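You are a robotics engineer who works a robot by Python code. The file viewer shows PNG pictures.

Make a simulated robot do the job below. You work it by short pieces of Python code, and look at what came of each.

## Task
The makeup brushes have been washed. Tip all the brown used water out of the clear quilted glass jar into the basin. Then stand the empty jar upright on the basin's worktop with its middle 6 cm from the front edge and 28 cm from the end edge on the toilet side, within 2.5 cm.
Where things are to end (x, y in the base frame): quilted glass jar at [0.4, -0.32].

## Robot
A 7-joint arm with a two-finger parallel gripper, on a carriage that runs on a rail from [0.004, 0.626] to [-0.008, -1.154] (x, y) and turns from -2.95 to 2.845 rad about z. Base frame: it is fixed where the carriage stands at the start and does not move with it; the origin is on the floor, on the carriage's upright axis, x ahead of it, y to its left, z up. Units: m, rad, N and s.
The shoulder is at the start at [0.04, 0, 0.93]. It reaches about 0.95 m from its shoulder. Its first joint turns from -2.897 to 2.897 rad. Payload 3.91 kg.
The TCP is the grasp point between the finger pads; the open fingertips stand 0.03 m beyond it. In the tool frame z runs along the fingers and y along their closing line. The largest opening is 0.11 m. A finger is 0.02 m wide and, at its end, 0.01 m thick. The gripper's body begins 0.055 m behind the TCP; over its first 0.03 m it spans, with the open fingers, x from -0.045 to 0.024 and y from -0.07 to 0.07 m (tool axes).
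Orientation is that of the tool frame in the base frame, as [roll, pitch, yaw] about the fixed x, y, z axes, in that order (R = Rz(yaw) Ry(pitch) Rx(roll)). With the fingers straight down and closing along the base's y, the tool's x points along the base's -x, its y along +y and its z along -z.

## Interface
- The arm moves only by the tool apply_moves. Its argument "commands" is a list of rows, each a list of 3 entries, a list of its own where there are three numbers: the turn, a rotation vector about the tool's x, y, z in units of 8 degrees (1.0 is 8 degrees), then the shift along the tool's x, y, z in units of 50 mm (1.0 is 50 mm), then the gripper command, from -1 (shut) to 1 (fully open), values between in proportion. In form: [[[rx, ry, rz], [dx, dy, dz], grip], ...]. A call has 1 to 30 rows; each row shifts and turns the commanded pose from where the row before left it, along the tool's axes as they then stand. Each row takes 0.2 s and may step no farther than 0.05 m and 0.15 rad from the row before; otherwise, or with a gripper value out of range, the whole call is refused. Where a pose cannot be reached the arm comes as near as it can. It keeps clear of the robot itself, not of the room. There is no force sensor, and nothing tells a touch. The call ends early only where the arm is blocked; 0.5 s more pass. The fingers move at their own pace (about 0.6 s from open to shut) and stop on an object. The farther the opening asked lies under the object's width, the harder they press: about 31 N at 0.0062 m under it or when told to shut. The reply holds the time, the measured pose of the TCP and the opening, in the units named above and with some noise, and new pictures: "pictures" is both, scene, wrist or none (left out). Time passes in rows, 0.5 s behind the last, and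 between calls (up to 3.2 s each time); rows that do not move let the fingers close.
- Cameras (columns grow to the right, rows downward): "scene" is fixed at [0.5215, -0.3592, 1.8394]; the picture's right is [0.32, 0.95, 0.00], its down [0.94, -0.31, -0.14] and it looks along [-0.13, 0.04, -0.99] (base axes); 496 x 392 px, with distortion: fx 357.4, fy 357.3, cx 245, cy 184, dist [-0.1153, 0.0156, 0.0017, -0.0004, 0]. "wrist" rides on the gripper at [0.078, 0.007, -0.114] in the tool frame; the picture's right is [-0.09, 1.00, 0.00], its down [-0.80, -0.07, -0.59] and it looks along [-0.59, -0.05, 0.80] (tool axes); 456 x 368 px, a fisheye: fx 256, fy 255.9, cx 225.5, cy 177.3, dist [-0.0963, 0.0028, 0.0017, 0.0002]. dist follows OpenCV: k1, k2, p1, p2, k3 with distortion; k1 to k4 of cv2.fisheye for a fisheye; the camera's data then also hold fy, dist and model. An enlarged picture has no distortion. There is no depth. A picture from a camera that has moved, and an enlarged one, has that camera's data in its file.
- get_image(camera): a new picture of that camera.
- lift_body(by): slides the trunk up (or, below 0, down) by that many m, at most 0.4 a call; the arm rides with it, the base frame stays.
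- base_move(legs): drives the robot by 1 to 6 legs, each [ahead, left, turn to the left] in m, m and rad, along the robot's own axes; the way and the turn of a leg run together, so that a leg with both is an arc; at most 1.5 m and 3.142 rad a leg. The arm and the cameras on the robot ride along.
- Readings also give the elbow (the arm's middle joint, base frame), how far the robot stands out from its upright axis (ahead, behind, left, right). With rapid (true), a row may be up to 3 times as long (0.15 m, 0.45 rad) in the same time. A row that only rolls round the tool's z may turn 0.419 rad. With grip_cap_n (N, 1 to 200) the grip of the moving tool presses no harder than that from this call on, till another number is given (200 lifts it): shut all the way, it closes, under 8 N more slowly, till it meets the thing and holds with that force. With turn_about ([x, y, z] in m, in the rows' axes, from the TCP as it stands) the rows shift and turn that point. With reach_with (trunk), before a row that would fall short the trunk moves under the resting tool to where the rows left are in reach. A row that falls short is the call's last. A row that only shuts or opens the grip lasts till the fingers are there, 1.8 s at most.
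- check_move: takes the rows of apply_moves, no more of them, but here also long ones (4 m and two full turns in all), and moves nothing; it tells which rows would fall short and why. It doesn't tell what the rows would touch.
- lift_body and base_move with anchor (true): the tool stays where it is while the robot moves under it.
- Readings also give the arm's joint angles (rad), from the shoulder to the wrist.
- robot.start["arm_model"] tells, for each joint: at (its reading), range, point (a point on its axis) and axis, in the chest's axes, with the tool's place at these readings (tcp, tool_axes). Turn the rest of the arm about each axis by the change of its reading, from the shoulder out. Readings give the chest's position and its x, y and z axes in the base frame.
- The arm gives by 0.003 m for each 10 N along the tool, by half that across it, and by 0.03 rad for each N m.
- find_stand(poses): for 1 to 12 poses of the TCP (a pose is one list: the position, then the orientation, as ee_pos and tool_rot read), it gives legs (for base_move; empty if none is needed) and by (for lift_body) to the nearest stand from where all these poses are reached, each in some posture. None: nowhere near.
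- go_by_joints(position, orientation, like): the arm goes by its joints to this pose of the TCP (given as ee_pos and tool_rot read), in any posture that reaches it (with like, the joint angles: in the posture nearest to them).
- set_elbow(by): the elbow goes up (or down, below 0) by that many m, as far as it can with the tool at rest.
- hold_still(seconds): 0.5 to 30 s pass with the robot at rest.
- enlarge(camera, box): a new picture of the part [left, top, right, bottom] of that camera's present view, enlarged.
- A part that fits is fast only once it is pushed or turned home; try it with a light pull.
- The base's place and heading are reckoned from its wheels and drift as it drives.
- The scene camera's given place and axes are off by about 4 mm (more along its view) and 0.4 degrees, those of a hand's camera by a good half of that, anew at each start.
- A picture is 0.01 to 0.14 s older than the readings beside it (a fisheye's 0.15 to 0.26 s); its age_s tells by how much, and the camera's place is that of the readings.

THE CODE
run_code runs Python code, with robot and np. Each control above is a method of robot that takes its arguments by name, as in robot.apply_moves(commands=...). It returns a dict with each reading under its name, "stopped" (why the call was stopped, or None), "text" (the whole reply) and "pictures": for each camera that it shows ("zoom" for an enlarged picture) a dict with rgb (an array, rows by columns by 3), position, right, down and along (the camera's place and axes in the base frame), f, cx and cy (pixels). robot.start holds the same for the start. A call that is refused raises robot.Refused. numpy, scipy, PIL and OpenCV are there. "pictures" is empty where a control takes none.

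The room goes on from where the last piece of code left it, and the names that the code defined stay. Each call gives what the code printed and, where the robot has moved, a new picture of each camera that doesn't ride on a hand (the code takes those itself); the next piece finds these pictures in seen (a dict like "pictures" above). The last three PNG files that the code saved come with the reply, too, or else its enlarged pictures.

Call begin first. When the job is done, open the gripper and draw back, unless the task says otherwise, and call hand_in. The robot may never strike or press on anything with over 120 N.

Request:
begin()

```text
The code runs in /workdir/runs/start0.
time: 0.0
ee_pos: [0.3221, -0.3585, 1.1253]
tool_rot: [3.141, -0.001, -3.142]
gripper_width: 0.1098
joint angles: [0.559, 0.164, -0.407, 1.438, 0.065, 1.553, -0.962]
elbow: [0.1152, -0.0638, 1.2992]
trunk travel left (down, up): [-0.375, 0.215]
robot x, y, heading: [-0.0008, -0.0003, -0.006]
stands out: [0.376, 0.209, 0.836, 1.365]
chest position: [0.0002, -0.0003, 0.9293]
chest axes: [[1.0, 0.0, 0.0], [0.0, 1.0, 0.0], [0.0, 0.0, 1.0]]
at 0 s; pictures: scene
```

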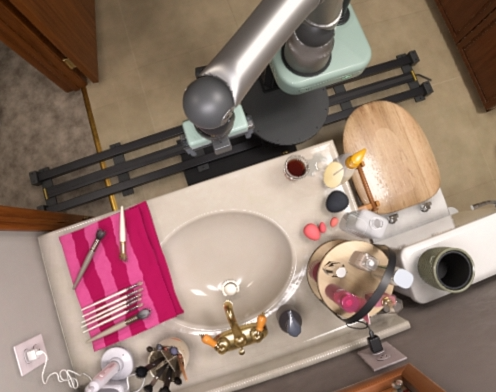

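```python
import pprint
s=robot.start
for k,v in s.items():
    if k not in('pictures',): print(k, ':', v)
for k,v in s['pictures'].items():
    print(k,{a:b for a,b in v.items() if a!='rgb'})
from PIL import Image
r=robot.enlarge(camera='scene',box=[260,120,380,220])
print(r['text'])
print({a:b for a,b in r['pictures']['zoom'].items() if a!='rgb'})
r2=robot.enlarge(camera='scene',box=[0,100,496,392])
r3=robot.get_image(camera='wrist')
Image.fromarray(r['pictures']['zoom']['rgb']).save('a.png')
Image.fromarray(r2['pictures']['zoom']['rgb']).save('b.png')
Image.fromarray(r3['pictures']['wrist']['rgb']).save('c.png')
print({a:b for a,b in r3['pictures']['wrist'].items() if a!='rgb'})
```

```text
stopped : None
text : time: 0.0
ee_pos: [0.3221, -0.3585, 1.1253]
tool_rot: [3.141, -0.001, -3.142]
gripper_width: 0.1098
joint angles: [0.559, 0.164, -0.407, 1.438, 0.065, 1.553, -0.962]
elbow: [0.1152, -0.0638, 1.2992]
trunk travel left (down, up): [-0.375, 0.215]
robot x, y, heading: [-0.0008, -0.0003, -0.006]
stands out: [0.376, 0.209, 0.836, 1.365]
chest position: [0.0002, -0.0003, 0.9293]
chest axes: [[1.0, 0.0, 0.0], [0.0, 1.0, 0.0], [0.0, 0.0, 1.0]]
time : 0.0
ee_pos : [0.3221, -0.3585, 1.1253]
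tool_rot : [3.141, -0.001, -3.142]
gripper_width : 0.1098
joint angles : [0.559, 0.164, -0.407, 1.438, 0.065, 1.553, -0.962]
elbow : [0.1152, -0.0638, 1.2992]
trunk travel left (down, up) : [-0.375, 0.215]
robot x, y, heading : [-0.0008, -0.0003, -0.006]
stands out : [0.376, 0.209, 0.836, 1.365]
chest position : [0.0002, -0.0003, 0.9293]
chest axes : [[1.0, 0.0, 0.0], [0.0, 1.0, 0.0], [0.0, 0.0, 1.0]]
arm_model : {'at': [0.5592, 0.16424, -0.40684, 1.4378, 0.06475, 1.55264, -0.9622], 'range': [[-2.86234, 2.86234], [-1.46608, 2.05949], [-2.56563, 2.56563], [0.03491, 2.56563], [-2.86234, 2.86234], [-2.00713, 2.00713], [-3.00197, 3.00197]], 'point': [[0.04, 0.0, -0.16], [0.04, 0.0, 0.0], [0.0558, -0.0099, 0.1125], [0.1138, -0.0638, 0.3692], [0.182, -0.1575, 0.4048], [0.322, -0.3583, 0.4004], [0.322, -0.3583, 0.3304]], 'axis': [[0.0, 0.0, -1.0], [0.5305, 0.8477, 0.0], [0.1387, -0.0868, 0.9865], [0.8181, 0.5715, -0.0647], [0.5716, -0.8203, -0.0181], [0.8205, 0.5717, -0.0001], [0.0, 0.0, -1.0]], 'slides': [False, False, False, False, False, False, False], 'tcp': [0.322, -0.3583, 0.1954], 'tool_axes': [[-1.0, 0.0, 0.0], [0.0, 1.0, 0.0], [0.0, 0.0, -1.0]]}
scene {'position': array([ 0.5215, -0.3592,  1.8394]), 'right': array([0.3161, 0.9487, 0.    ]), 'down': array([ 0.9397, -0.313 , -0.1375]), 'along': array([-0.1305,  0.0435, -0.9905]), 'f': 357.4, 'cx': 245.0, 'cy': 184.0, 'fy': 357.3, 'dist': array([-0.1153,  0.0156,  0.0017, -0.0004,  0.    ]), 'model': 'radial', 'age_s': 0.061}
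wrist {'position': array([ 0.2454, -0.3507,  1.2386]), 'right': array([0.088 , 0.9961, 0.0014]), 'down': array([ 0.8012, -0.0716,  0.5941]), 'along': array([ 0.5919, -0.0512, -0.8044]), 'f': 256.0, 'cx': 225.5, 'cy': 177.3, 'fy': 255.9, 'dist': array([-0.0963,  0.0028,  0.0017,  0.0002]), 'model': 'fisheye', 'age_s': 0.206}
3.80 times; it has an f, cx and cy of its own
{'position': array([ 0.5215, -0.3592,  1.8394]), 'right': array([0.3161, 0.9487, 0.    ]), 'down': array([ 0.9397, -0.313 , -0.1375]), 'along': array([-0.1305,  0.0435, -0.9905]), 'f': 1358.1, 'cx': -42.9, 'cy': 248.9, 'age_s': 0.061}
{'position': array([ 0.2454, -0.3507,  1.2386]), 'right': array([0.088 , 0.9961, 0.0014]), 'down': array([ 0.8012, -0.0716,  0.5941]), 'along': array([ 0.5919, -0.0512, -0.8044]), 'f': 256.0, 'cx': 225.5, 'cy': 177.3, 'fy': 255.9, 'dist': array([-0.0963,  0.0028,  0.0017,  0.0002]), 'model': 'fisheye', 'age_s': 0.206}
at 0 s; pictures: a.png, b.png, c.png
```

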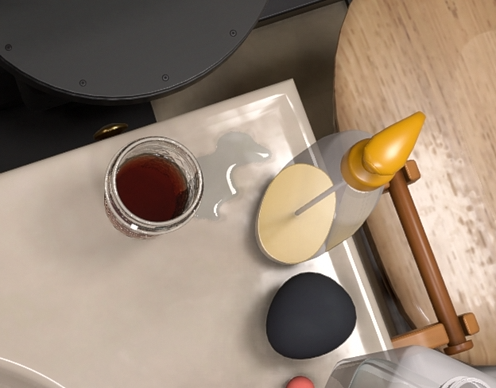

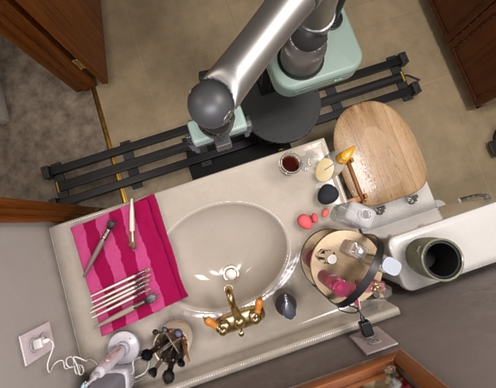

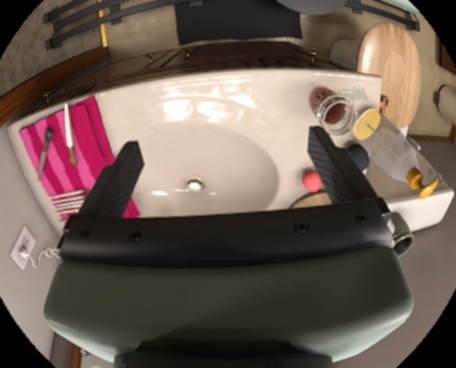

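```python
import cv2
from scipy.spatial.transform import Rotation as Rot
def ray(p,u,v):
    f=p['f']; fy=p.get('fy',f)
    K=np.array([[f,0,p['cx']],[0,fy,p['cy']],[0,0,1.]])
    pt=np.array([[[u,v]]],float)
    if p.get('model')=='fisheye':
        x,y=cv2.fisheye.undistortPoints(pt,K,np.array(p['dist'],float))[0,0]
    elif p.get('dist') is not None:
        x,y=cv2.undistortPoints(pt,K,np.array(p['dist'],float))[0,0]
    else:
        x,y=(u-p['cx'])/f,(v-p['cy'])/fy
    d=x*np.array(p['right'])+y*np.array(p['down'])+np.array(p['along'])
    return np.array(p['position'],float),d/np.linalg.norm(d)
def onz(p,u,v,z):
    o,d=ray(p,u,v); return o+d*(z-o[2])/d[2]
def tri(*rays):
    A=np.zeros((3,3));b=np.zeros(3)
    for o,d in rays:
        M=np.eye(3)-np.outer(d,d);A+=M;b+=M@o
    x=np.linalg.solve(A,b)
    return x,[float(np.linalg.norm(np.cross(x-o,d))) for o,d in rays]
def proj(p,X):
    X=np.atleast_2d(np.array(X,float))-np.array(p['position'])
    c=np.stack([X@np.array(p['right']),X@np.array(p['down']),X@np.array(p['along'])],1)
    f=p['f']; fy=p.get('fy',f)
    K=np.array([[f,0,p['cx']],[0,fy,p['cy']],[0,0,1.]])
    if p.get('model')=='fisheye':
        return cv2.fisheye.projectPoints(c[None],np.zeros(3),np.zeros(3),K,np.array(p['dist'],float))[0].reshape(-1,2)
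    d=np.array(p['dist'],float) if p.get('dist') is not None else np.zeros(5)
    return cv2.projectPoints(c,np.zeros(3),np.zeros(3),K,d)[0].reshape(-1,2)
def save(p,name,scale=1):
    im=Image.fromarray(p['rgb'])
    if scale!=1: im=im.resize((int(im.width*scale),int(im.height*scale)),Image.BICUBIC)
    im.save(name)
def zoom(cam,box,name=None,scale=1):
    p=robot.enlarge(camera=cam,box=box)['pictures']['zoom']
    if name: save(p,name,scale)
    return p
zs1=zoom('scene',[275,130,355,195],'a.png',2)
zw1=zoom('wrist',[295,60,395,145],'b.png',2)
zw2=zoom('wrist',[0,0,456,250],'c.png',2)
print({a:b for a,b in zw1.items() if a!='rgb'}, zs1['rgb'].shape, zw1['rgb'].shape)
```

```text
{'position': array([ 0.2454, -0.3507,  1.2386]), 'right': array([0.088 , 0.9961, 0.0014]), 'down': array([ 0.8012, -0.0716,  0.5941]), 'along': array([ 0.5919, -0.0512, -0.8044]), 'f': 667.1, 'cx': -188.7, 'cy': 494.7, 'age_s': 0.206} (388, 496, 3) (456, 456, 3)
at 0 s; pictures: a.png, b.png, c.png
```

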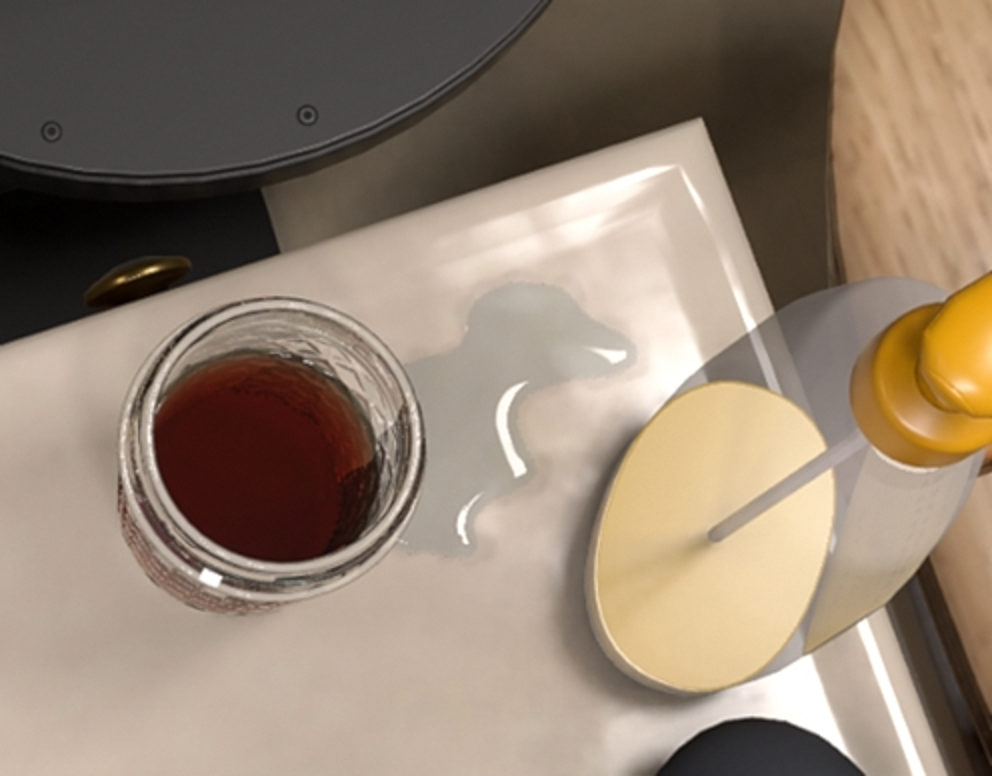

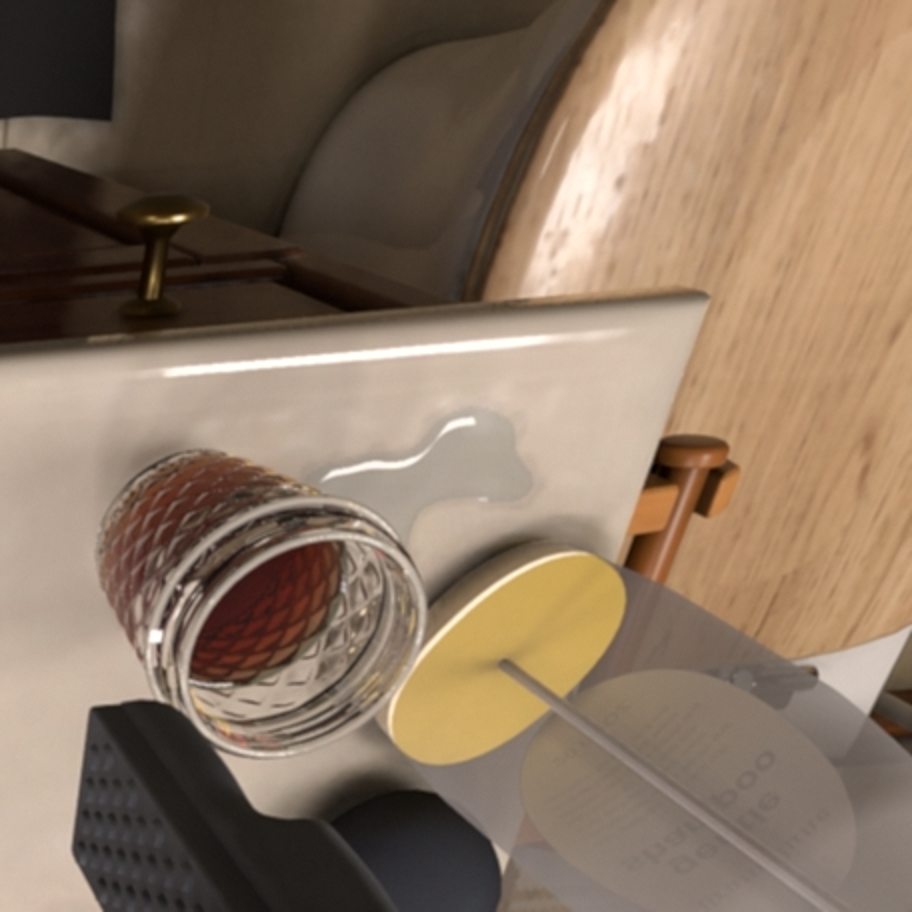

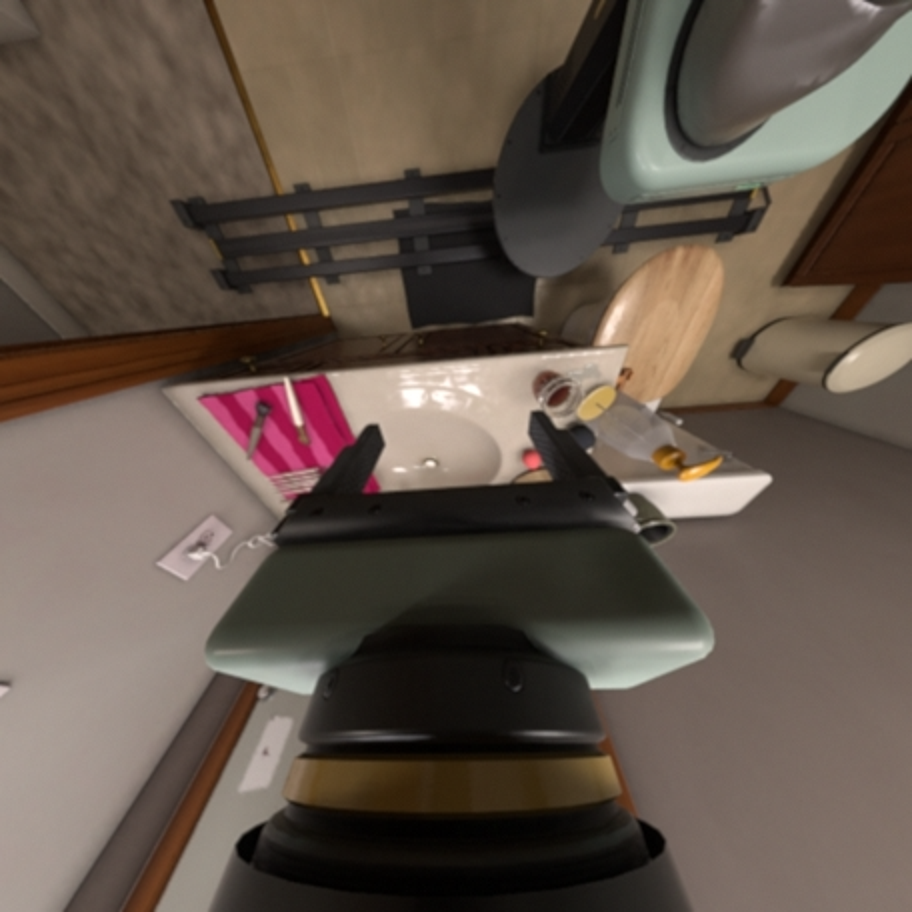

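```python
def T(a,b): 
    x,e=tri(ray(zs1,a[0]/2-.25,a[1]/2-.25),ray(zw1,b[0]/2-.25,b[1]/2-.25)); return np.round(x,4),np.round(e,4)
print('corner',T((701,119),(709,294)))
print('rim',T((274,446),(291,626)))
print('tube',T((713,538),(503,662)))
print('puddle tip',T((635,355),(532,485)))
print('knob',T((138,280),(163,211)))
S=robot.start['pictures']['scene'];W=r3['pictures']['wrist']
print('drain',tri(ray(S,231,288),ray(W,194,184)))
print('far corner',tri(ray(S,38,237),ray(W,7,126)))
print('nozzle',tri(ray(S,365,150),ray(W,438,180)))
```

```text
corner (array([ 0.3417, -0.0211,  0.7859]), array([0.0061, 0.0061]))
rim (array([ 0.3981, -0.1729,  0.8814]), array([0.0052, 0.0052]))
tube (array([ 0.4462, -0.0648,  0.8126]), array([0.0063, 0.0063]))
puddle tip (array([ 0.3943, -0.0604,  0.7914]), array([0.0059, 0.0059]))
knob (array([ 0.3182, -0.1574,  0.6936]), array([0.0072, 0.0072]))
drain (array([ 0.66801279, -0.46458667,  0.68708962]), [0.009623537437154312, 0.0096235374371542])
far corner (array([ 0.33824659, -0.94906275,  0.81076465]), [0.00398113066532652, 0.003981130665326405])
nozzle (array([ 0.43043833, -0.03399844,  1.03157806]), [0.0040410520639841815, 0.0040410520639841754])
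at 0 s; pictures: none, as the robot has not moved
```

```python
from scipy.spatial.transform import Slerp
last=robot.start
def pose(r=None):
    r=r or last
    return np.array(r['ee_pos'],float),Rot.from_euler('xyz',r['tool_rot'])
def rows_for(path,p0,R0,grip):
    rows=[]
    for p,R in path:
        rv=(R0.inv()*R).as_rotvec()/np.radians(8)
        d=R0.inv().apply(np.array(p)-p0)/0.05
        rows.append([rv.tolist(),d.tolist(),float(grip)])
        p0,R0=np.array(p),R
    return rows
def line(p0,R0,p1,R1,step=0.03,astep=0.1,ease=True):
    p1=np.array(p1,float)
    n=max(np.linalg.norm(p1-p0)/step,(R0.inv()*R1).magnitude()/astep)
    n=max(1,int(np.ceil(n*(1.57 if ease else 1))))
    rv=(R0.inv()*R1).as_rotvec()
    out=[]
    for i in range(1,n+1):
        t=i/n
        if ease: t=0.5-0.5*np.cos(np.pi*t)
        out.append((p0+(p1-p0)*t,R0*Rot.from_rotvec(rv*t)))
    return out
def brief(r):
    print('t',r['time'],'pos',r['ee_pos'],'rot',r['tool_rot'],'w',r['gripper_width'],'q',r['joint angles'],'elbow',r['elbow'],'chest',r['chest position'],'stop',r['stopped'])
def run(rows,**kw):
    global last
    for i in range(0,len(rows),30):
        last=robot.apply_moves(commands=rows[i:i+30],**kw)
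        if last['stopped']: print(last['text']); break
    brief(last); return last
def go(p1,R1=None,grip=1,step=0.04,astep=0.12,**kw):
    p0,R0=pose()
    if R1 is None: R1=R0
    return run(rows_for(line(p0,R0,p1,R1,step,astep),p0,R0,grip),**kw)
Rdown=Rot.from_matrix(np.diag([-1,1,-1.]))
def zoom_at(cam,X,half,name=None,scale=2):
    p=robot.get_image(camera=cam)['pictures'][cam]
    u,v=proj(p,X)[0]
    H,Wd=p['rgb'].shape[:2]
    box=[int(max(0,u-half)),int(max(0,v-half)),int(min(Wd,u+half)),int(min(H,v+half))]
    return zoom(cam,box,name,scale)
go([0.34,-0.17,1.13],Rdown)
W2=robot.get_image(camera='wrist')['pictures']['wrist'];save(W2,'a.png',2)
zw3=zoom_at('wrist',[0.39,-0.11,0.82],65,'b.png')
```

```text
t 2.0 pos [0.3395, -0.1715, 1.1278] rot [-3.141, -0.001, -3.142] w 0.1098 q [0.314, -0.143, -0.178, 1.758, -0.026, 1.524, -0.489] elbow [0.0221, -0.0009, 1.311] chest [0.0002, -0.0003, 0.9293] stop None
at 2 s; pictures: scene, a.png, b.png
```

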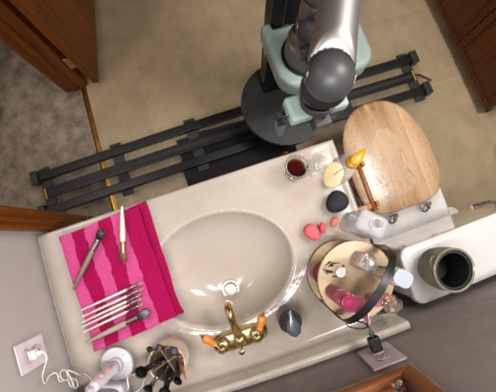

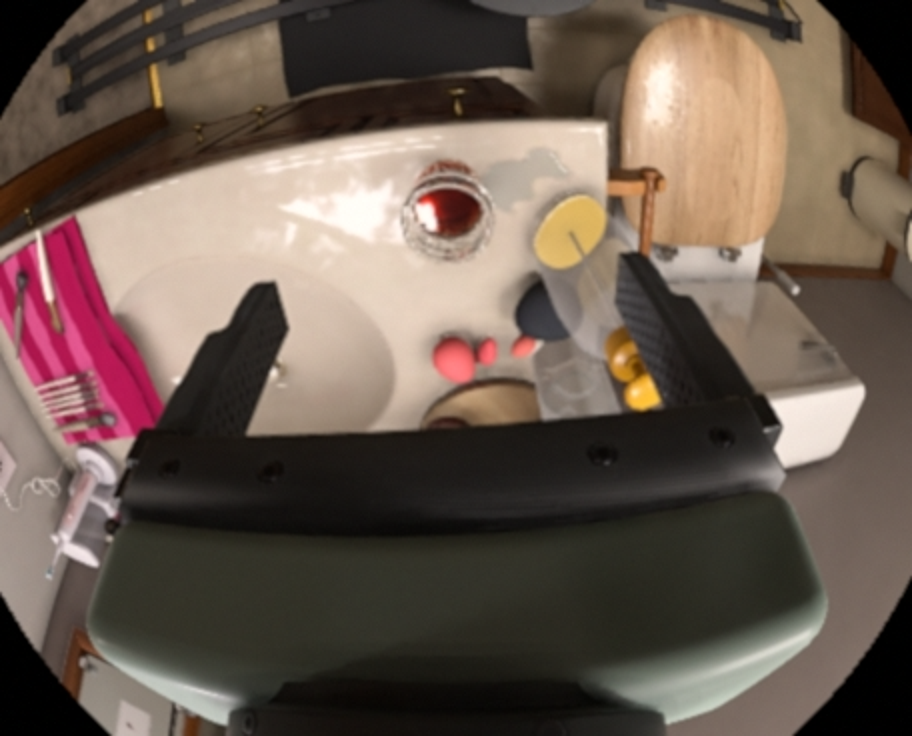

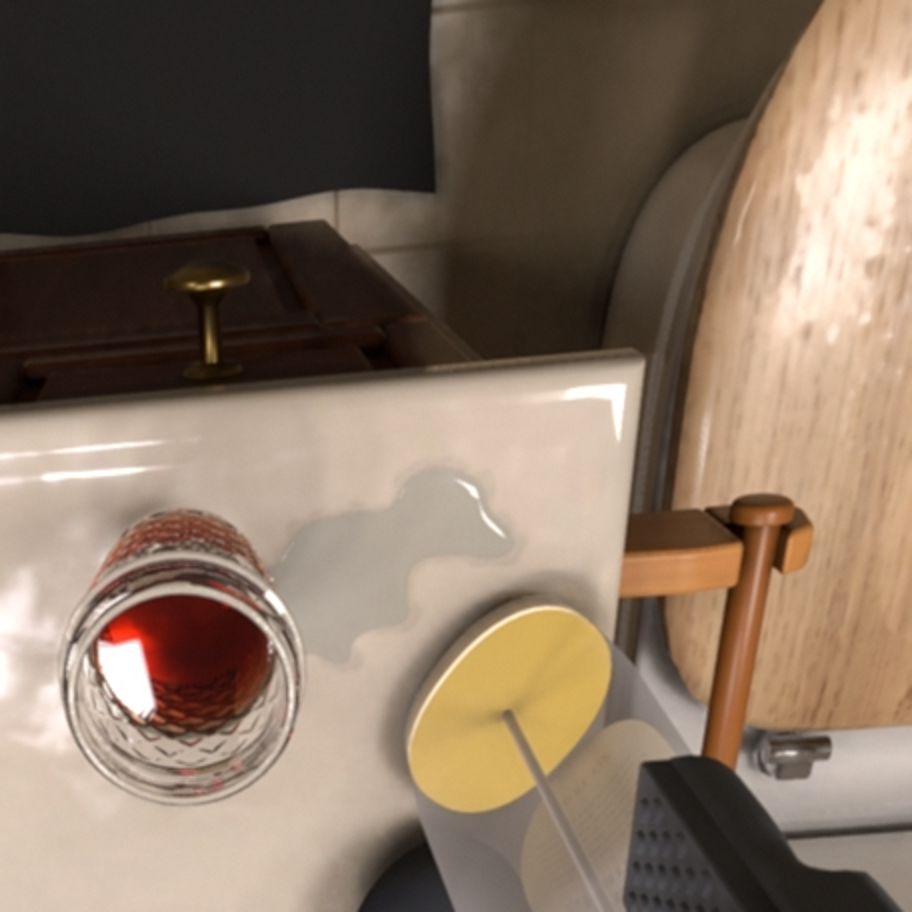

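```python
def R2(p,u,v): return ray(p,u/2-.25,v/2-.25)
def T2(*a):
    x,e=tri(*[R2(*k) for k in a]); return np.round(x,4),np.round(e,4)
print('corner',T2((zw1,709,295),(zw3,644,358)))
print('rim',T2((zw1,298,641),(zw3,183,688)))
print('tube',T2((zw1,503,662),(zw3,508,713)))
print('puddle tip',T2((zw1,532,485),(zw3,514,541)))
print('knob',T2((zw1,163,211),(zw3,207,277)))
print('drain',tri(ray(W,194,184),R2(W2,274,373)))
for z in (0.79,0.80):
    print(z,'basin',[np.round(onz(S,u,v,z)[:2],3).tolist() for u,v in [(225,210),(297,258),(240,330),(180,228),(275,222),(285,300)]])
    print(z,'corners',onz(S,333,140,z),onz(S,38,237,z),'faucet',onz(S,227,303,z+0.08),onz(S,240,340,z))
M=robot.start['arm_model']
AT=np.array(M['at']);RNG=np.array(M['range']);PT=np.array(M['point']);AX=np.array(M['axis'])
AX=AX/np.linalg.norm(AX,axis=1)[:,None]
def fk(q,chest=np.zeros(3),yaw=0):
    R=np.eye(3);t=np.zeros(3);pts=[]
    for i in range(7):
        pts.append(R@PT[i]+t)
        Ri=Rot.from_rotvec(AX[i]*(q[i]-AT[i])).as_matrix()
        t=t+R@(PT[i]-Ri@PT[i]);R=R@Ri
    Y=Rot.from_euler('z',yaw).as_matrix()
    return Y@(R@np.array(M['tcp'])+t)+chest,Y@R@np.array(M['tool_axes']).T,np.array(pts)@Y.T+chest
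p,R,pts=fk(last['joint angles'],np.array(last['chest position']));print(p,R.round(3),pts.round(3))
print(fk(np.zeros(7))[2].round(3),fk(np.zeros(7))[0])
```

```text
corner (array([ 0.3439, -0.0309,  0.7921]), array([0.0003, 0.0003]))
rim (array([ 0.3997, -0.1798,  0.8908]), array([0.0005, 0.0005]))
tube (array([ 0.4489, -0.0705,  0.8118]), array([0.0001, 0.0001]))
puddle tip (array([ 0.3954, -0.0685,  0.7952]), array([0.0003, 0.0003]))
knob (array([ 0.3206, -0.1649,  0.6956]), array([0.0002, 0.0002]))
drain (array([ 0.7067099 , -0.48462997,  0.64401306]), [0.005966914049261037, 0.005966914049261063])
0.79 basin [[0.438, -0.393], [0.636, -0.238], [0.778, -0.459], [0.446, -0.535], [0.518, -0.265], [0.738, -0.31]]
0.79 corners [ 0.33944828 -0.01604296  0.79      ] [ 0.3382383  -0.95853619  0.79      ] faucet [ 0.68042837 -0.46229318  0.87      ] [ 0.80453069 -0.46837975  0.79      ]
0.8 basin [[0.439, -0.393], [0.635, -0.24], [0.775, -0.459], [0.447, -0.533], [0.518, -0.266], [0.736, -0.311]]
0.8 corners [ 0.34118309 -0.01931299  0.8       ] [ 0.33998465 -0.95282497  0.8       ] faucet [ 0.67878892 -0.4612297   0.88      ] [ 0.80183362 -0.46733935  0.8       ]
[ 0.34025489 -0.1720332   1.12672529] [[-1.    -0.    -0.   ]
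 [-0.     1.    -0.001]
 [ 0.    -0.001 -1.   ]] [[ 4.000e-02 -0.000e+00  7.690e-01]
 [ 4.000e-02 -0.000e+00  9.290e-01]
 [ 2.500e-02  5.000e-03  1.042e+00]
 [ 2.200e-02 -1.000e-03  1.311e+00]
 [ 1.240e-01 -5.700e-02  1.343e+00]
 [ 3.400e-01 -1.720e-01  1.332e+00]
 [ 3.400e-01 -1.720e-01  1.262e+00]]
[[ 0.04   0.    -0.16 ]
 [ 0.04   0.     0.   ]
 [ 0.04  -0.     0.114]
 [ 0.078  0.     0.38 ]
 [ 0.04  -0.     0.495]
 [ 0.04   0.     0.74 ]
 [ 0.04   0.     0.81 ]] [4.00804100e-02 1.35794979e-05 9.45027709e-01]
at 2 s; pictures: none, as the robot has not moved
```

```python
from scipy.optimize import least_squares
def side(yaw,pitch,roll=0):
    y,a=np.radians(yaw),np.radians(pitch)
    z=np.array([np.cos(a)*np.cos(y),np.cos(a)*np.sin(y),-np.sin(a)])
    x=np.array([np.sin(a)*np.cos(y),np.sin(a)*np.sin(y),np.cos(a)])
    return Rot.from_matrix(np.stack([x,np.cross(z,x),z],1))*Rot.from_euler('z',roll,degrees=True)
def ik(p,R,q0,chest,w=0.003):
    Rm=R.as_matrix();q0=np.clip(np.array(q0,float),RNG[:,0]+.01,RNG[:,1]-.01)
    def f(q):
        a,b,_=fk(q,chest)
        return np.r_[(a-p)*3,Rot.from_matrix(b@Rm.T).as_rotvec(),w*(q-q0)]
    s=least_squares(f,q0,bounds=(RNG[:,0],RNG[:,1]))
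    return s.x,np.linalg.norm(s.fun[:6])
print('jar rim width',np.linalg.norm(onz(zw3,68/2,690/2,.891)-onz(zw3,298/2,690/2,.891)))
for cy,cz in [(0,0.93),(0.12,0.93),(0.2,0.93),(0.15,0.8),(-0.65,0.93)]:
    ch=np.array([0,cy,cz]);print('chest',ch)
    sg=1 if cy>-0.3 else -1
    for q0 in ([sg*1.0,0,0,2,sg*1.2,1.3,0],[sg*1.0,0,0,2,-sg*1.9,-1.3,0],[sg*1.0,0,0,2,-sg*1.2,1.3,0]):
        q,e=ik(np.array([.4,-.18,.845]),side(0,18),q0,ch)
        q2,e2=ik(np.array([.57,-.42,.9]),side(-15*sg,18),q,ch)
        q3,e3=ik(np.array([.4,-.316,.845]),side(0,18),q,ch)
        print('  ',q.round(2),round(e,3),'elbow',fk(q,ch)[2][3].round(2),'| pour',q2.round(2),round(e2,3),'| place',q3.round(2),round(e3,3))
```

```text
jar rim width 0.06489361548247154
chest [0.   0.   0.93]
   [1.01 0.44 0.17 2.57 2.2  1.11 0.09] 0.103 elbow [ 0.15 -0.16  1.26] | pour [0.98 0.62 0.19 1.86 2.29 0.66 0.43] 0.0 | place [1.15 0.51 0.06 2.35 1.94 1.11 0.27] 0.0
   [ 0.71  0.44 -0.15  2.57 -0.94 -1.22 -2.97] 0.103 elbow [ 0.18 -0.13  1.26] | pour [ 0.72  0.61 -0.13  1.86 -0.86 -0.78 -2.56] 0.0 | place [ 0.86  0.53 -0.26  2.34 -1.17 -1.25 -2.81] 0.0
   [ 2.05  1.42  1.43  2.57 -2.86  0.46 -1.75] 0.103 elbow [-0.1  -0.35  0.98] | pour [ 1.71  1.26  1.4   1.86 -2.63  0.35 -1.72] 0.0 | place [ 2.18  1.35  1.39  2.34 -2.86  0.13 -1.78] 0.0
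chest [0.   0.12 0.93]
   [ 1.06  0.49 -0.01  2.39  1.98  1.15  0.25] 0.0 elbow [ 0.14 -0.07  1.25] | pour [0.96 0.8  0.   1.48 1.94 0.72 0.84] 0.0 | place [ 1.14  0.66 -0.09  1.99  1.76  1.17  0.52] 0.0
   [ 0.8   0.51 -0.3   2.39 -1.14 -1.27 -2.83] 0.0 elbow [ 0.18 -0.04  1.24] | pour [ 0.79  0.81 -0.26  1.48 -1.12 -0.84 -2.22] 0.0 | place [ 0.92  0.69 -0.35  1.99 -1.3  -1.31 -2.58] 0.0
   [ 2.18  1.36  1.4   2.39 -2.86  0.18 -1.77] 0.0 elbow [-0.14 -0.21  1.  ] | pour [ 1.62  1.19  1.19  1.48 -2.69 -0.02 -1.59] 0.0 | place [ 2.12  1.3   1.31  1.99 -2.86 -0.19 -1.76] 0.0
chest [0.   0.2  0.93]
   [ 1.14  0.58 -0.02  2.16  1.83  1.14  0.4 ] 0.0 elbow [ 0.14 -0.02  1.23] | pour [ 0.99  0.97 -0.08  1.13  1.74  0.76  1.12] 0.0 | place [ 1.2   0.78 -0.09  1.71  1.66  1.18  0.69] 0.0
   [ 0.96  0.6  -0.24  2.16 -1.27 -1.24 -2.7 ] 0.0 elbow [ 0.17 -0.    1.22] | pour [ 0.9   0.98 -0.25  1.13 -1.3  -0.84 -1.99] 0.0 | place [ 1.05  0.8  -0.28  1.71 -1.4  -1.29 -2.44] 0.0
   [ 2.16  1.31  1.35  2.16 -2.85 -0.04 -1.77] 0.0 elbow [-0.14 -0.13  1.02] | pour [ 1.51  1.23  1.07  1.13 -2.81 -0.27 -1.45] 0.0 | place [ 2.03  1.29  1.24  1.71 -2.86 -0.39 -1.74] 0.0
chest [0.   0.15 0.8 ]
   [ 1.06  0.2  -0.05  2.26  1.73  1.05  0.71] 0.0 elbow [0.09 0.05 1.16] | pour [ 0.92  0.71 -0.12  1.26  1.61  0.73  1.33] 0.0 | place [ 1.15  0.46 -0.1   1.85  1.58  1.15  0.89] 0.0
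   [ 1.01  0.2  -0.11  2.26 -1.4  -1.06 -2.43] 0.0 elbow [0.1  0.05 1.16] | pour [ 0.89  0.71 -0.16  1.26 -1.51 -0.75 -1.81] 0.0 | place [ 1.1   0.47 -0.16  1.85 -1.54 -1.17 -2.25] 0.0
   [-0.87 -1.01 -1.53  2.26 -2.72 -0.07 -1.55] 0.0 elbow [-0.14 -0.12  1.  ] | pour [-1.61 -0.94 -2.1   1.26 -2.8  -0.28 -1.2 ] 0.0 | place [-1.   -1.03 -1.73  1.85 -2.8  -0.39 -1.53] 0.0
chest [ 0.   -0.65  0.93]
   [-1.21  0.71  0.03  1.88 -1.7   1.14 -0.59] 0.0 elbow [ 0.14 -0.39  1.19] | pour [-0.54  0.41 -0.06  2.25 -2.85  0.78 -0.11] 0.0 | place [-1.13  0.53 -0.02  2.3  -1.91  1.13 -0.31] 0.0
   [-1.11  0.71  0.16  1.88  1.4  -1.21  2.54] 0.0 elbow [ 0.16 -0.4   1.19] | pour [-0.45  0.41  0.04  2.25  0.31 -0.79  2.98] 0.0 | place [-1.01  0.53  0.11  2.3   1.22 -1.18  2.81] 0.0
   [-2.04  1.17 -1.17  1.88  2.4  -0.34  2.14] 0.0 elbow [-0.09 -0.32  1.06] | pour [-1.57  1.3  -1.52  2.25  2.72  0.89  1.55] 0.0 | place [-2.19  1.37 -1.4   2.3   2.5   0.1   2.15] 0.0
at 2 s; pictures: none, as the robot has not moved
```

```python
print('bottle',[onz(zw3,u/2,v/2,.806)[:2].round(3).tolist() for u,v in [(408,745),(425,680),(470,625),(540,598),(610,660),(470,812)]])
go([0.32,-0.32,1.15],Rdown)
last=robot.base_move(legs=[[0,0.14,0]],anchor=True); print(last['text'])
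ch=np.array(last['chest position'])
pt=np.array([0.36,-0.30,1.10]);Rt=side(0,18)
qt,e=ik(pt,Rt,[1.1,0.5,0,2.2,1.9,1.15,0.3],ch);print(qt.round(2),e)
q0=np.array(last['joint angles'])
for t in np.linspace(0,1,7):
    p,R,pts=fk(q0+(qt-q0)*t,ch);print(p.round(3),R[:,2].round(2),pts[3].round(2))
```

```text
bottle [[0.461, -0.104], [0.437, -0.099], [0.419, -0.084], [0.411, -0.061], [0.435, -0.035], [0.489, -0.081]]
t 3.7 pos [0.3201, -0.3169, 1.15] rot [3.141, -0.001, -3.142] w 0.1098 q [0.485, 0.077, -0.396, 1.463, 0.03, 1.607, -0.878] elbow [0.0886, -0.0434, 1.3022] chest [0.0001, -0.0002, 0.9293] stop None
time: 7.1
ee_pos: [0.3214, -0.3132, 1.1516]
tool_rot: [3.142, 0.0, -3.139]
gripper_width: 0.1098
joint angles: [0.756, 0.438, -0.459, 1.002, 0.192, 1.74, -1.143]
elbow: [0.1685, -0.0014, 1.2585]
trunk travel left (down, up): [-0.375, 0.215]
robot x, y, heading: [0.0018, 0.1461, 0.001]
stands out: [0.371, 0.209, 0.693, 1.509]
chest position: [-0.0, 0.1435, 0.9287]
chest axes: [[1.0, 0.0031, -0.0001], [-0.0031, 1.0, -0.0003], [0.0001, 0.0003, 1.0]]
[ 1.16  0.23 -0.15  1.81  1.42  1.22  1.18] 2.0937671138028784e-05
[ 0.319 -0.315  1.15 ] [-0.  0. -1.] [ 0.17 -0.    1.26]
[ 0.333 -0.307  1.125] [ 0.21  0.11 -0.97] [0.15 0.   1.26]
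[ 0.347 -0.298  1.109] [ 0.42  0.19 -0.89] [0.14 0.   1.27]
[ 0.359 -0.291  1.102] [ 0.61  0.22 -0.76] [0.12 0.01 1.28]
[ 0.366 -0.289  1.101] [ 0.77  0.2  -0.61] [0.11 0.01 1.28]
[ 0.367 -0.292  1.102] [ 0.88  0.12 -0.45] [0.09 0.02 1.29]
[ 0.36 -0.3   1.1 ] [ 0.95 -0.   -0.31] [0.08 0.03 1.29]
at 7 s; pictures: scene
```

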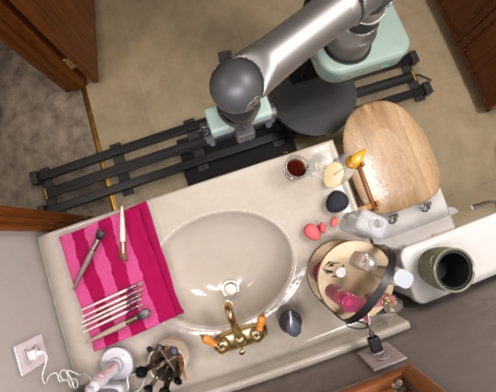

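```python
last=robot.go_by_joints(position=pt.tolist(),orientation=Rt.as_euler('xyz').tolist(),like=qt.tolist());brief(last)
W3=robot.get_image(camera='wrist')['pictures']['wrist'];save(W3,'a.png',2)
def chk(ps):
    p0,R0=pose()
    r=robot.check_move(commands=rows_for(ps,p0,R0,1));print(r['text'])
chk([(np.array([.32,-.25,.95]),Rt),(np.array([.32,-.18,.868]),Rt),(np.array([.4,-.18,.84]),Rt),(np.array([.4,-.18,.9]),Rt),(np.array([.56,-.51,.9]),side(-15,18)),(np.array([.56,-.51,.9]),side(-15,18,-145))])
```

```text
t 10.3 pos [0.3586, -0.3012, 1.1002] rot [-3.138, -1.256, -0.003] w 0.1098 q [1.124, 0.23, -0.204, 1.81, 1.429, 1.234, 1.176] elbow [0.0845, 0.0266, 1.2921] chest [-0.0001, 0.1432, 0.9288] stop None
every row is in reach
at 10 s; pictures: scene, a.png
```

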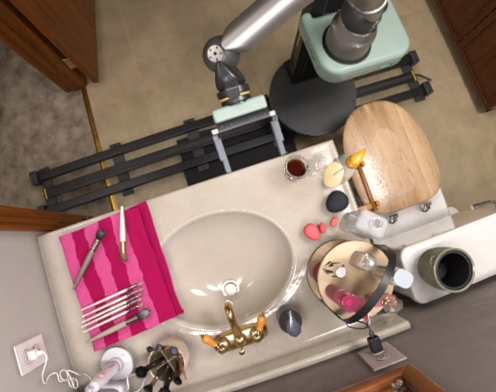

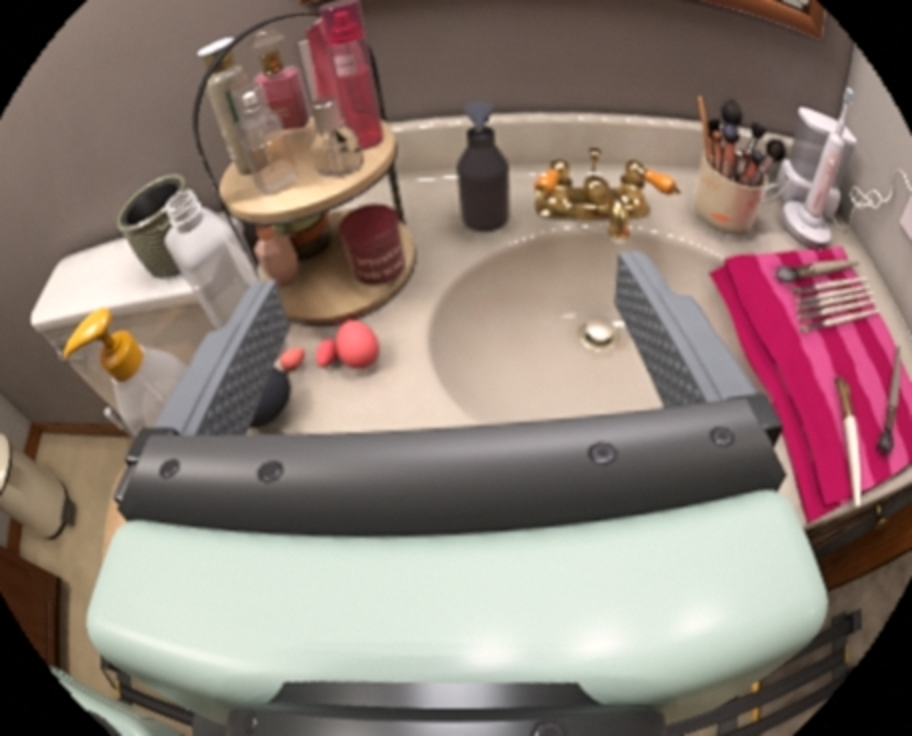

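```python
print('drain',tri(ray(S,231,288),R2(W3,598,333)), tri(ray(W,194,184),R2(W3,598,333)))
print('spout',tri(ray(S,227,305),R2(W3,620,225)))
print('basin rim',[onz(W3,u/2,v/2,.795)[:2].round(3).tolist() for u,v in [(430,340),(470,265),(570,229),(680,238),(465,410)]])
go([0.30,-0.22,0.96],Rt)
W4=robot.get_image(camera='wrist')['pictures']['wrist'];save(W4,'a.png',2)
go([0.305,-0.18,0.885],Rt)
W5=robot.get_image(camera='wrist')['pictures']['wrist'];save(W5,'b.png',2)
zw5=zoom_at('wrist',[0.4,-0.18,0.85],70,'c.png')
```

```text
drain (array([ 0.66787641, -0.46036965,  0.68920945]), [0.005698091447632714, 0.005698091447632735]) (array([ 0.74003256, -0.49568194,  0.59062983]), [6.763694400094535e-05, 6.76369440008952e-05])
spout (array([ 0.68601753, -0.46938537,  0.8576592 ]), [0.004371312880159278, 0.004371312880159255])
basin rim [[0.592, -0.26], [0.697, -0.306], [0.751, -0.435], [0.731, -0.582], [0.508, -0.292]]
t 12.1 pos [0.2996, -0.2209, 0.9619] rot [-3.141, -1.256, 0.001] w 0.1098 q [1.176, 0.236, -0.243, 2.271, 1.539, 1.269, 0.675] elbow [0.0802, 0.024, 1.2943] chest [-0.0001, 0.1432, 0.9288] stop None
t 13.3 pos [0.306, -0.1794, 0.8831] rot [3.136, -1.258, 0.003] w 0.1098 q [1.206, 0.368, -0.169, 2.426, 1.677, 1.262, 0.374] elbow [0.0953, -0.0187, 1.2728] chest [-0.0001, 0.1433, 0.9289] stop None
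at 13 s; pictures: scene, a.png, b.png, c.png
```

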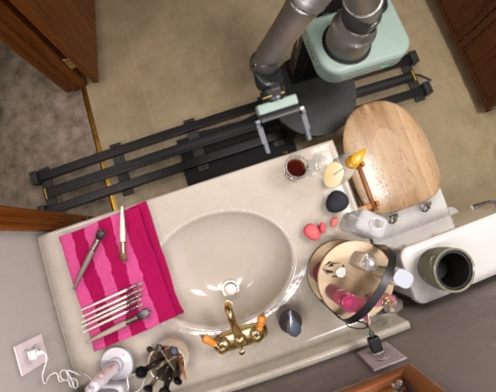

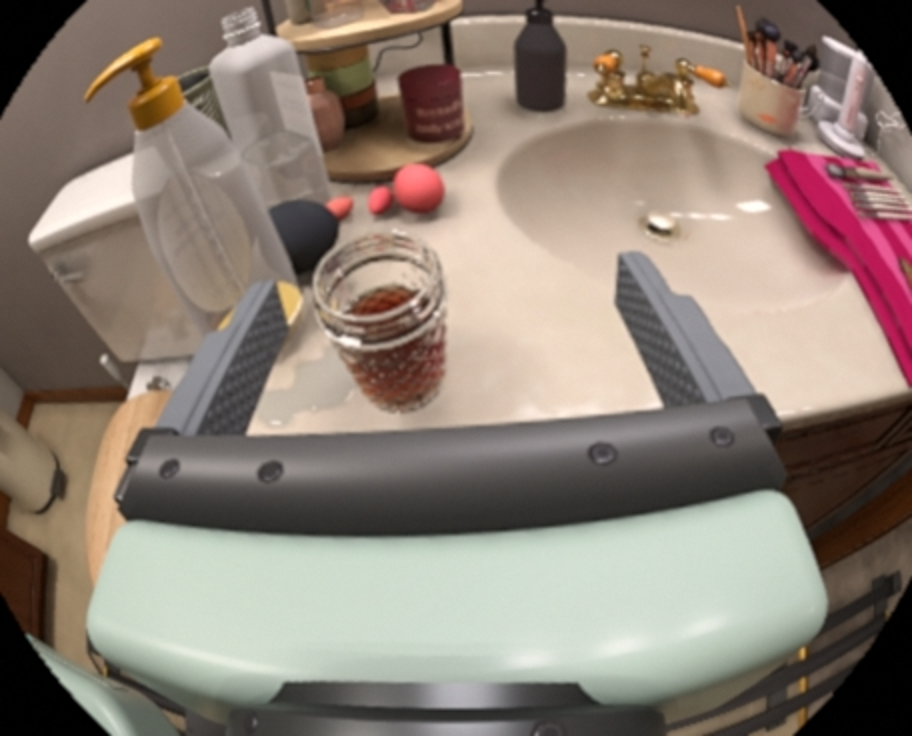

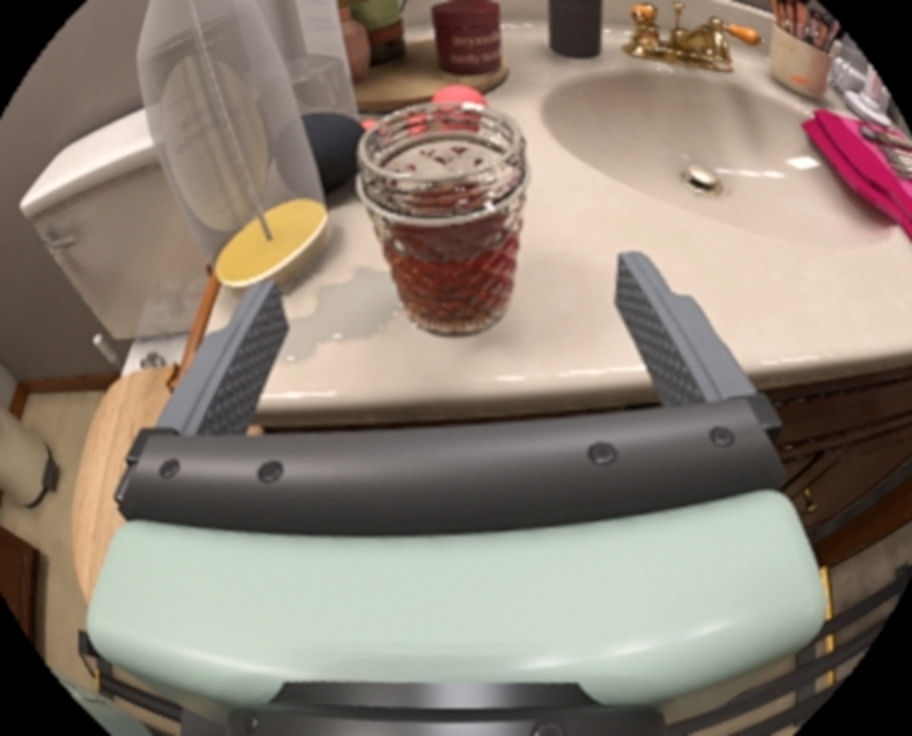

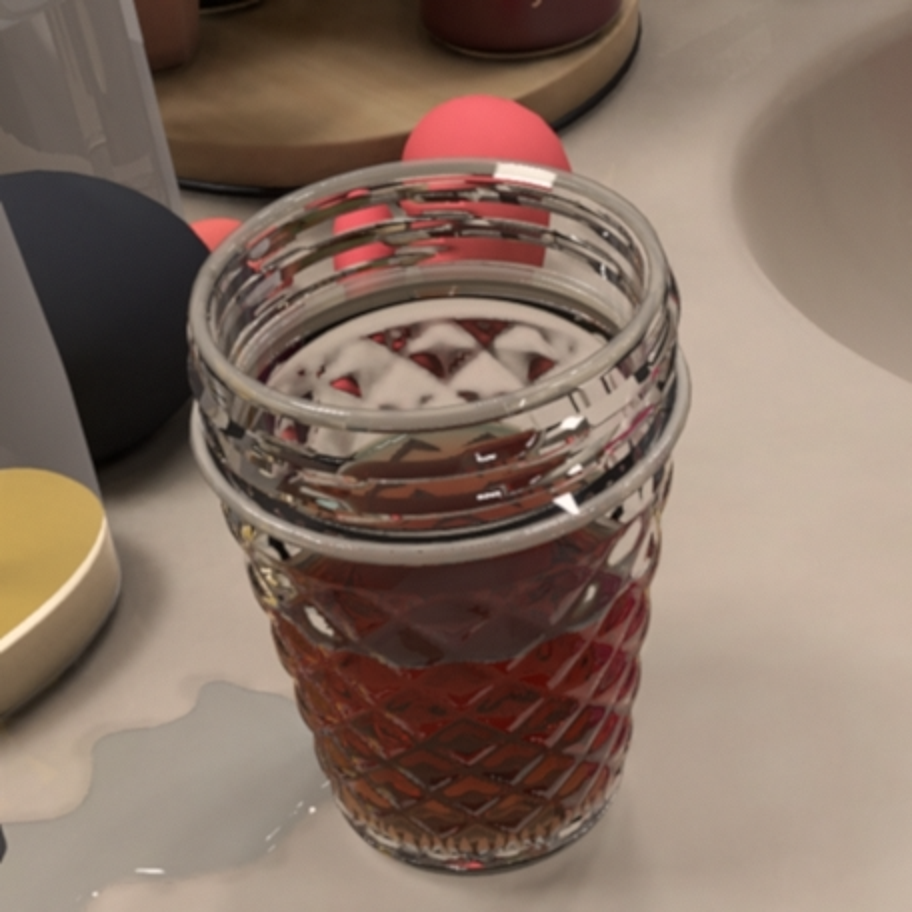

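```python
from PIL import ImageDraw
def circ(c,r,n=60):
    a=np.linspace(0,2*np.pi,n);return np.c_[c[0]+r*np.cos(a),c[1]+r*np.sin(a),np.full(n,c[2])]
def fitc(p,uv,z):
    P=np.array([onz(p,u/2-.25,v/2-.25,z)[:2] for u,v in uv])
    s=least_squares(lambda k:np.linalg.norm(P-k[:2],axis=1)-k[2],[*P.mean(0),.03]);return s.x.round(4),np.abs(s.fun).max().round(4)
rim=[(197,320),(240,244),(340,188),(470,167),(590,188),(660,262),(620,345),(520,402),(400,421),(290,410),(220,372)]
for z in (.886,.891,.896): print(z,fitc(zw5,rim,z))
for z in (.795,.8): print(z,fitc(zw5,[(337,805),(385,852),(470,872),(560,850),(615,800)],z))
def overlay(p,curves,name,scale=2):
    im=Image.fromarray(p['rgb']);im=im.resize((im.width*scale,im.height*scale),Image.BICUBIC);d=ImageDraw.Draw(im)
    for c in curves: d.line([tuple(x) for x in (proj(p,c)+.5)*scale-.5],fill=(0,255,0))
    im.save(name)
overlay(zw5,[circ([.4,-.18,.891],.032),circ([.4,-.18,.795],.028),circ([.4,-.18,.84],.031)],'a.png')
print('tube',T2((zw3,508,713),(W5,269,238)))
```

```text
0.886 (array([ 0.4096, -0.1784,  0.033 ]), np.float64(0.0007))
0.891 (array([ 0.4007, -0.1788,  0.0314]), np.float64(0.0007))
0.896 (array([ 0.3918, -0.1792,  0.0299]), np.float64(0.0007))
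0.795 (array([ 0.4022, -0.1789,  0.0292]), np.float64(0.0))
0.8 (array([ 0.3976, -0.1791,  0.0285]), np.float64(0.0))
tube (array([ 0.4479, -0.069 ,  0.8118]), array([0.0017, 0.0017]))
at 13 s; pictures: a.png
```

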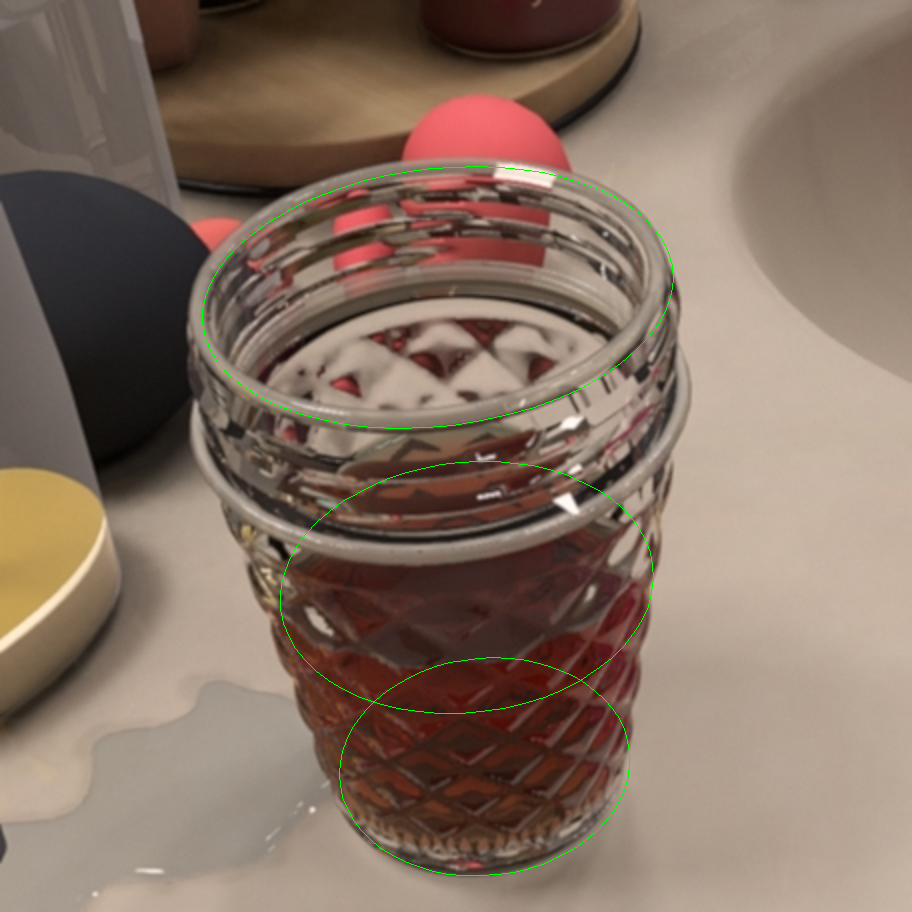

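```python
go([0.335,-0.179,0.858],Rt,grip=0.75,step=0.025)
go([0.401,-0.179,0.840],Rt,grip=0.75,step=0.015)
W6=robot.get_image(camera='wrist')['pictures']['wrist'];save(W6,'a.png',2)
zs=zoom('scene',[250,105,360,200],'b.png',2)
```

```text
t 14.4 pos [0.3365, -0.1778, 0.8578] rot [3.136, -1.26, 0.005] w 0.0959 q [1.155, 0.456, -0.126, 2.409, 1.789, 1.237, 0.298] elbow [0.1153, -0.0423, 1.2553] chest [-0.0002, 0.1433, 0.9289] stop None
t 16.2 pos [0.4007, -0.1797, 0.8398] rot [-3.136, -1.25, -0.007] w 0.0959 q [1.051, 0.529, -0.054, 2.327, 1.944, 1.155, 0.295] elbow [0.1472, -0.0506, 1.2398] chest [-0.0, 0.1432, 0.9289] stop None
at 16 s; pictures: scene, a.png, b.png
```

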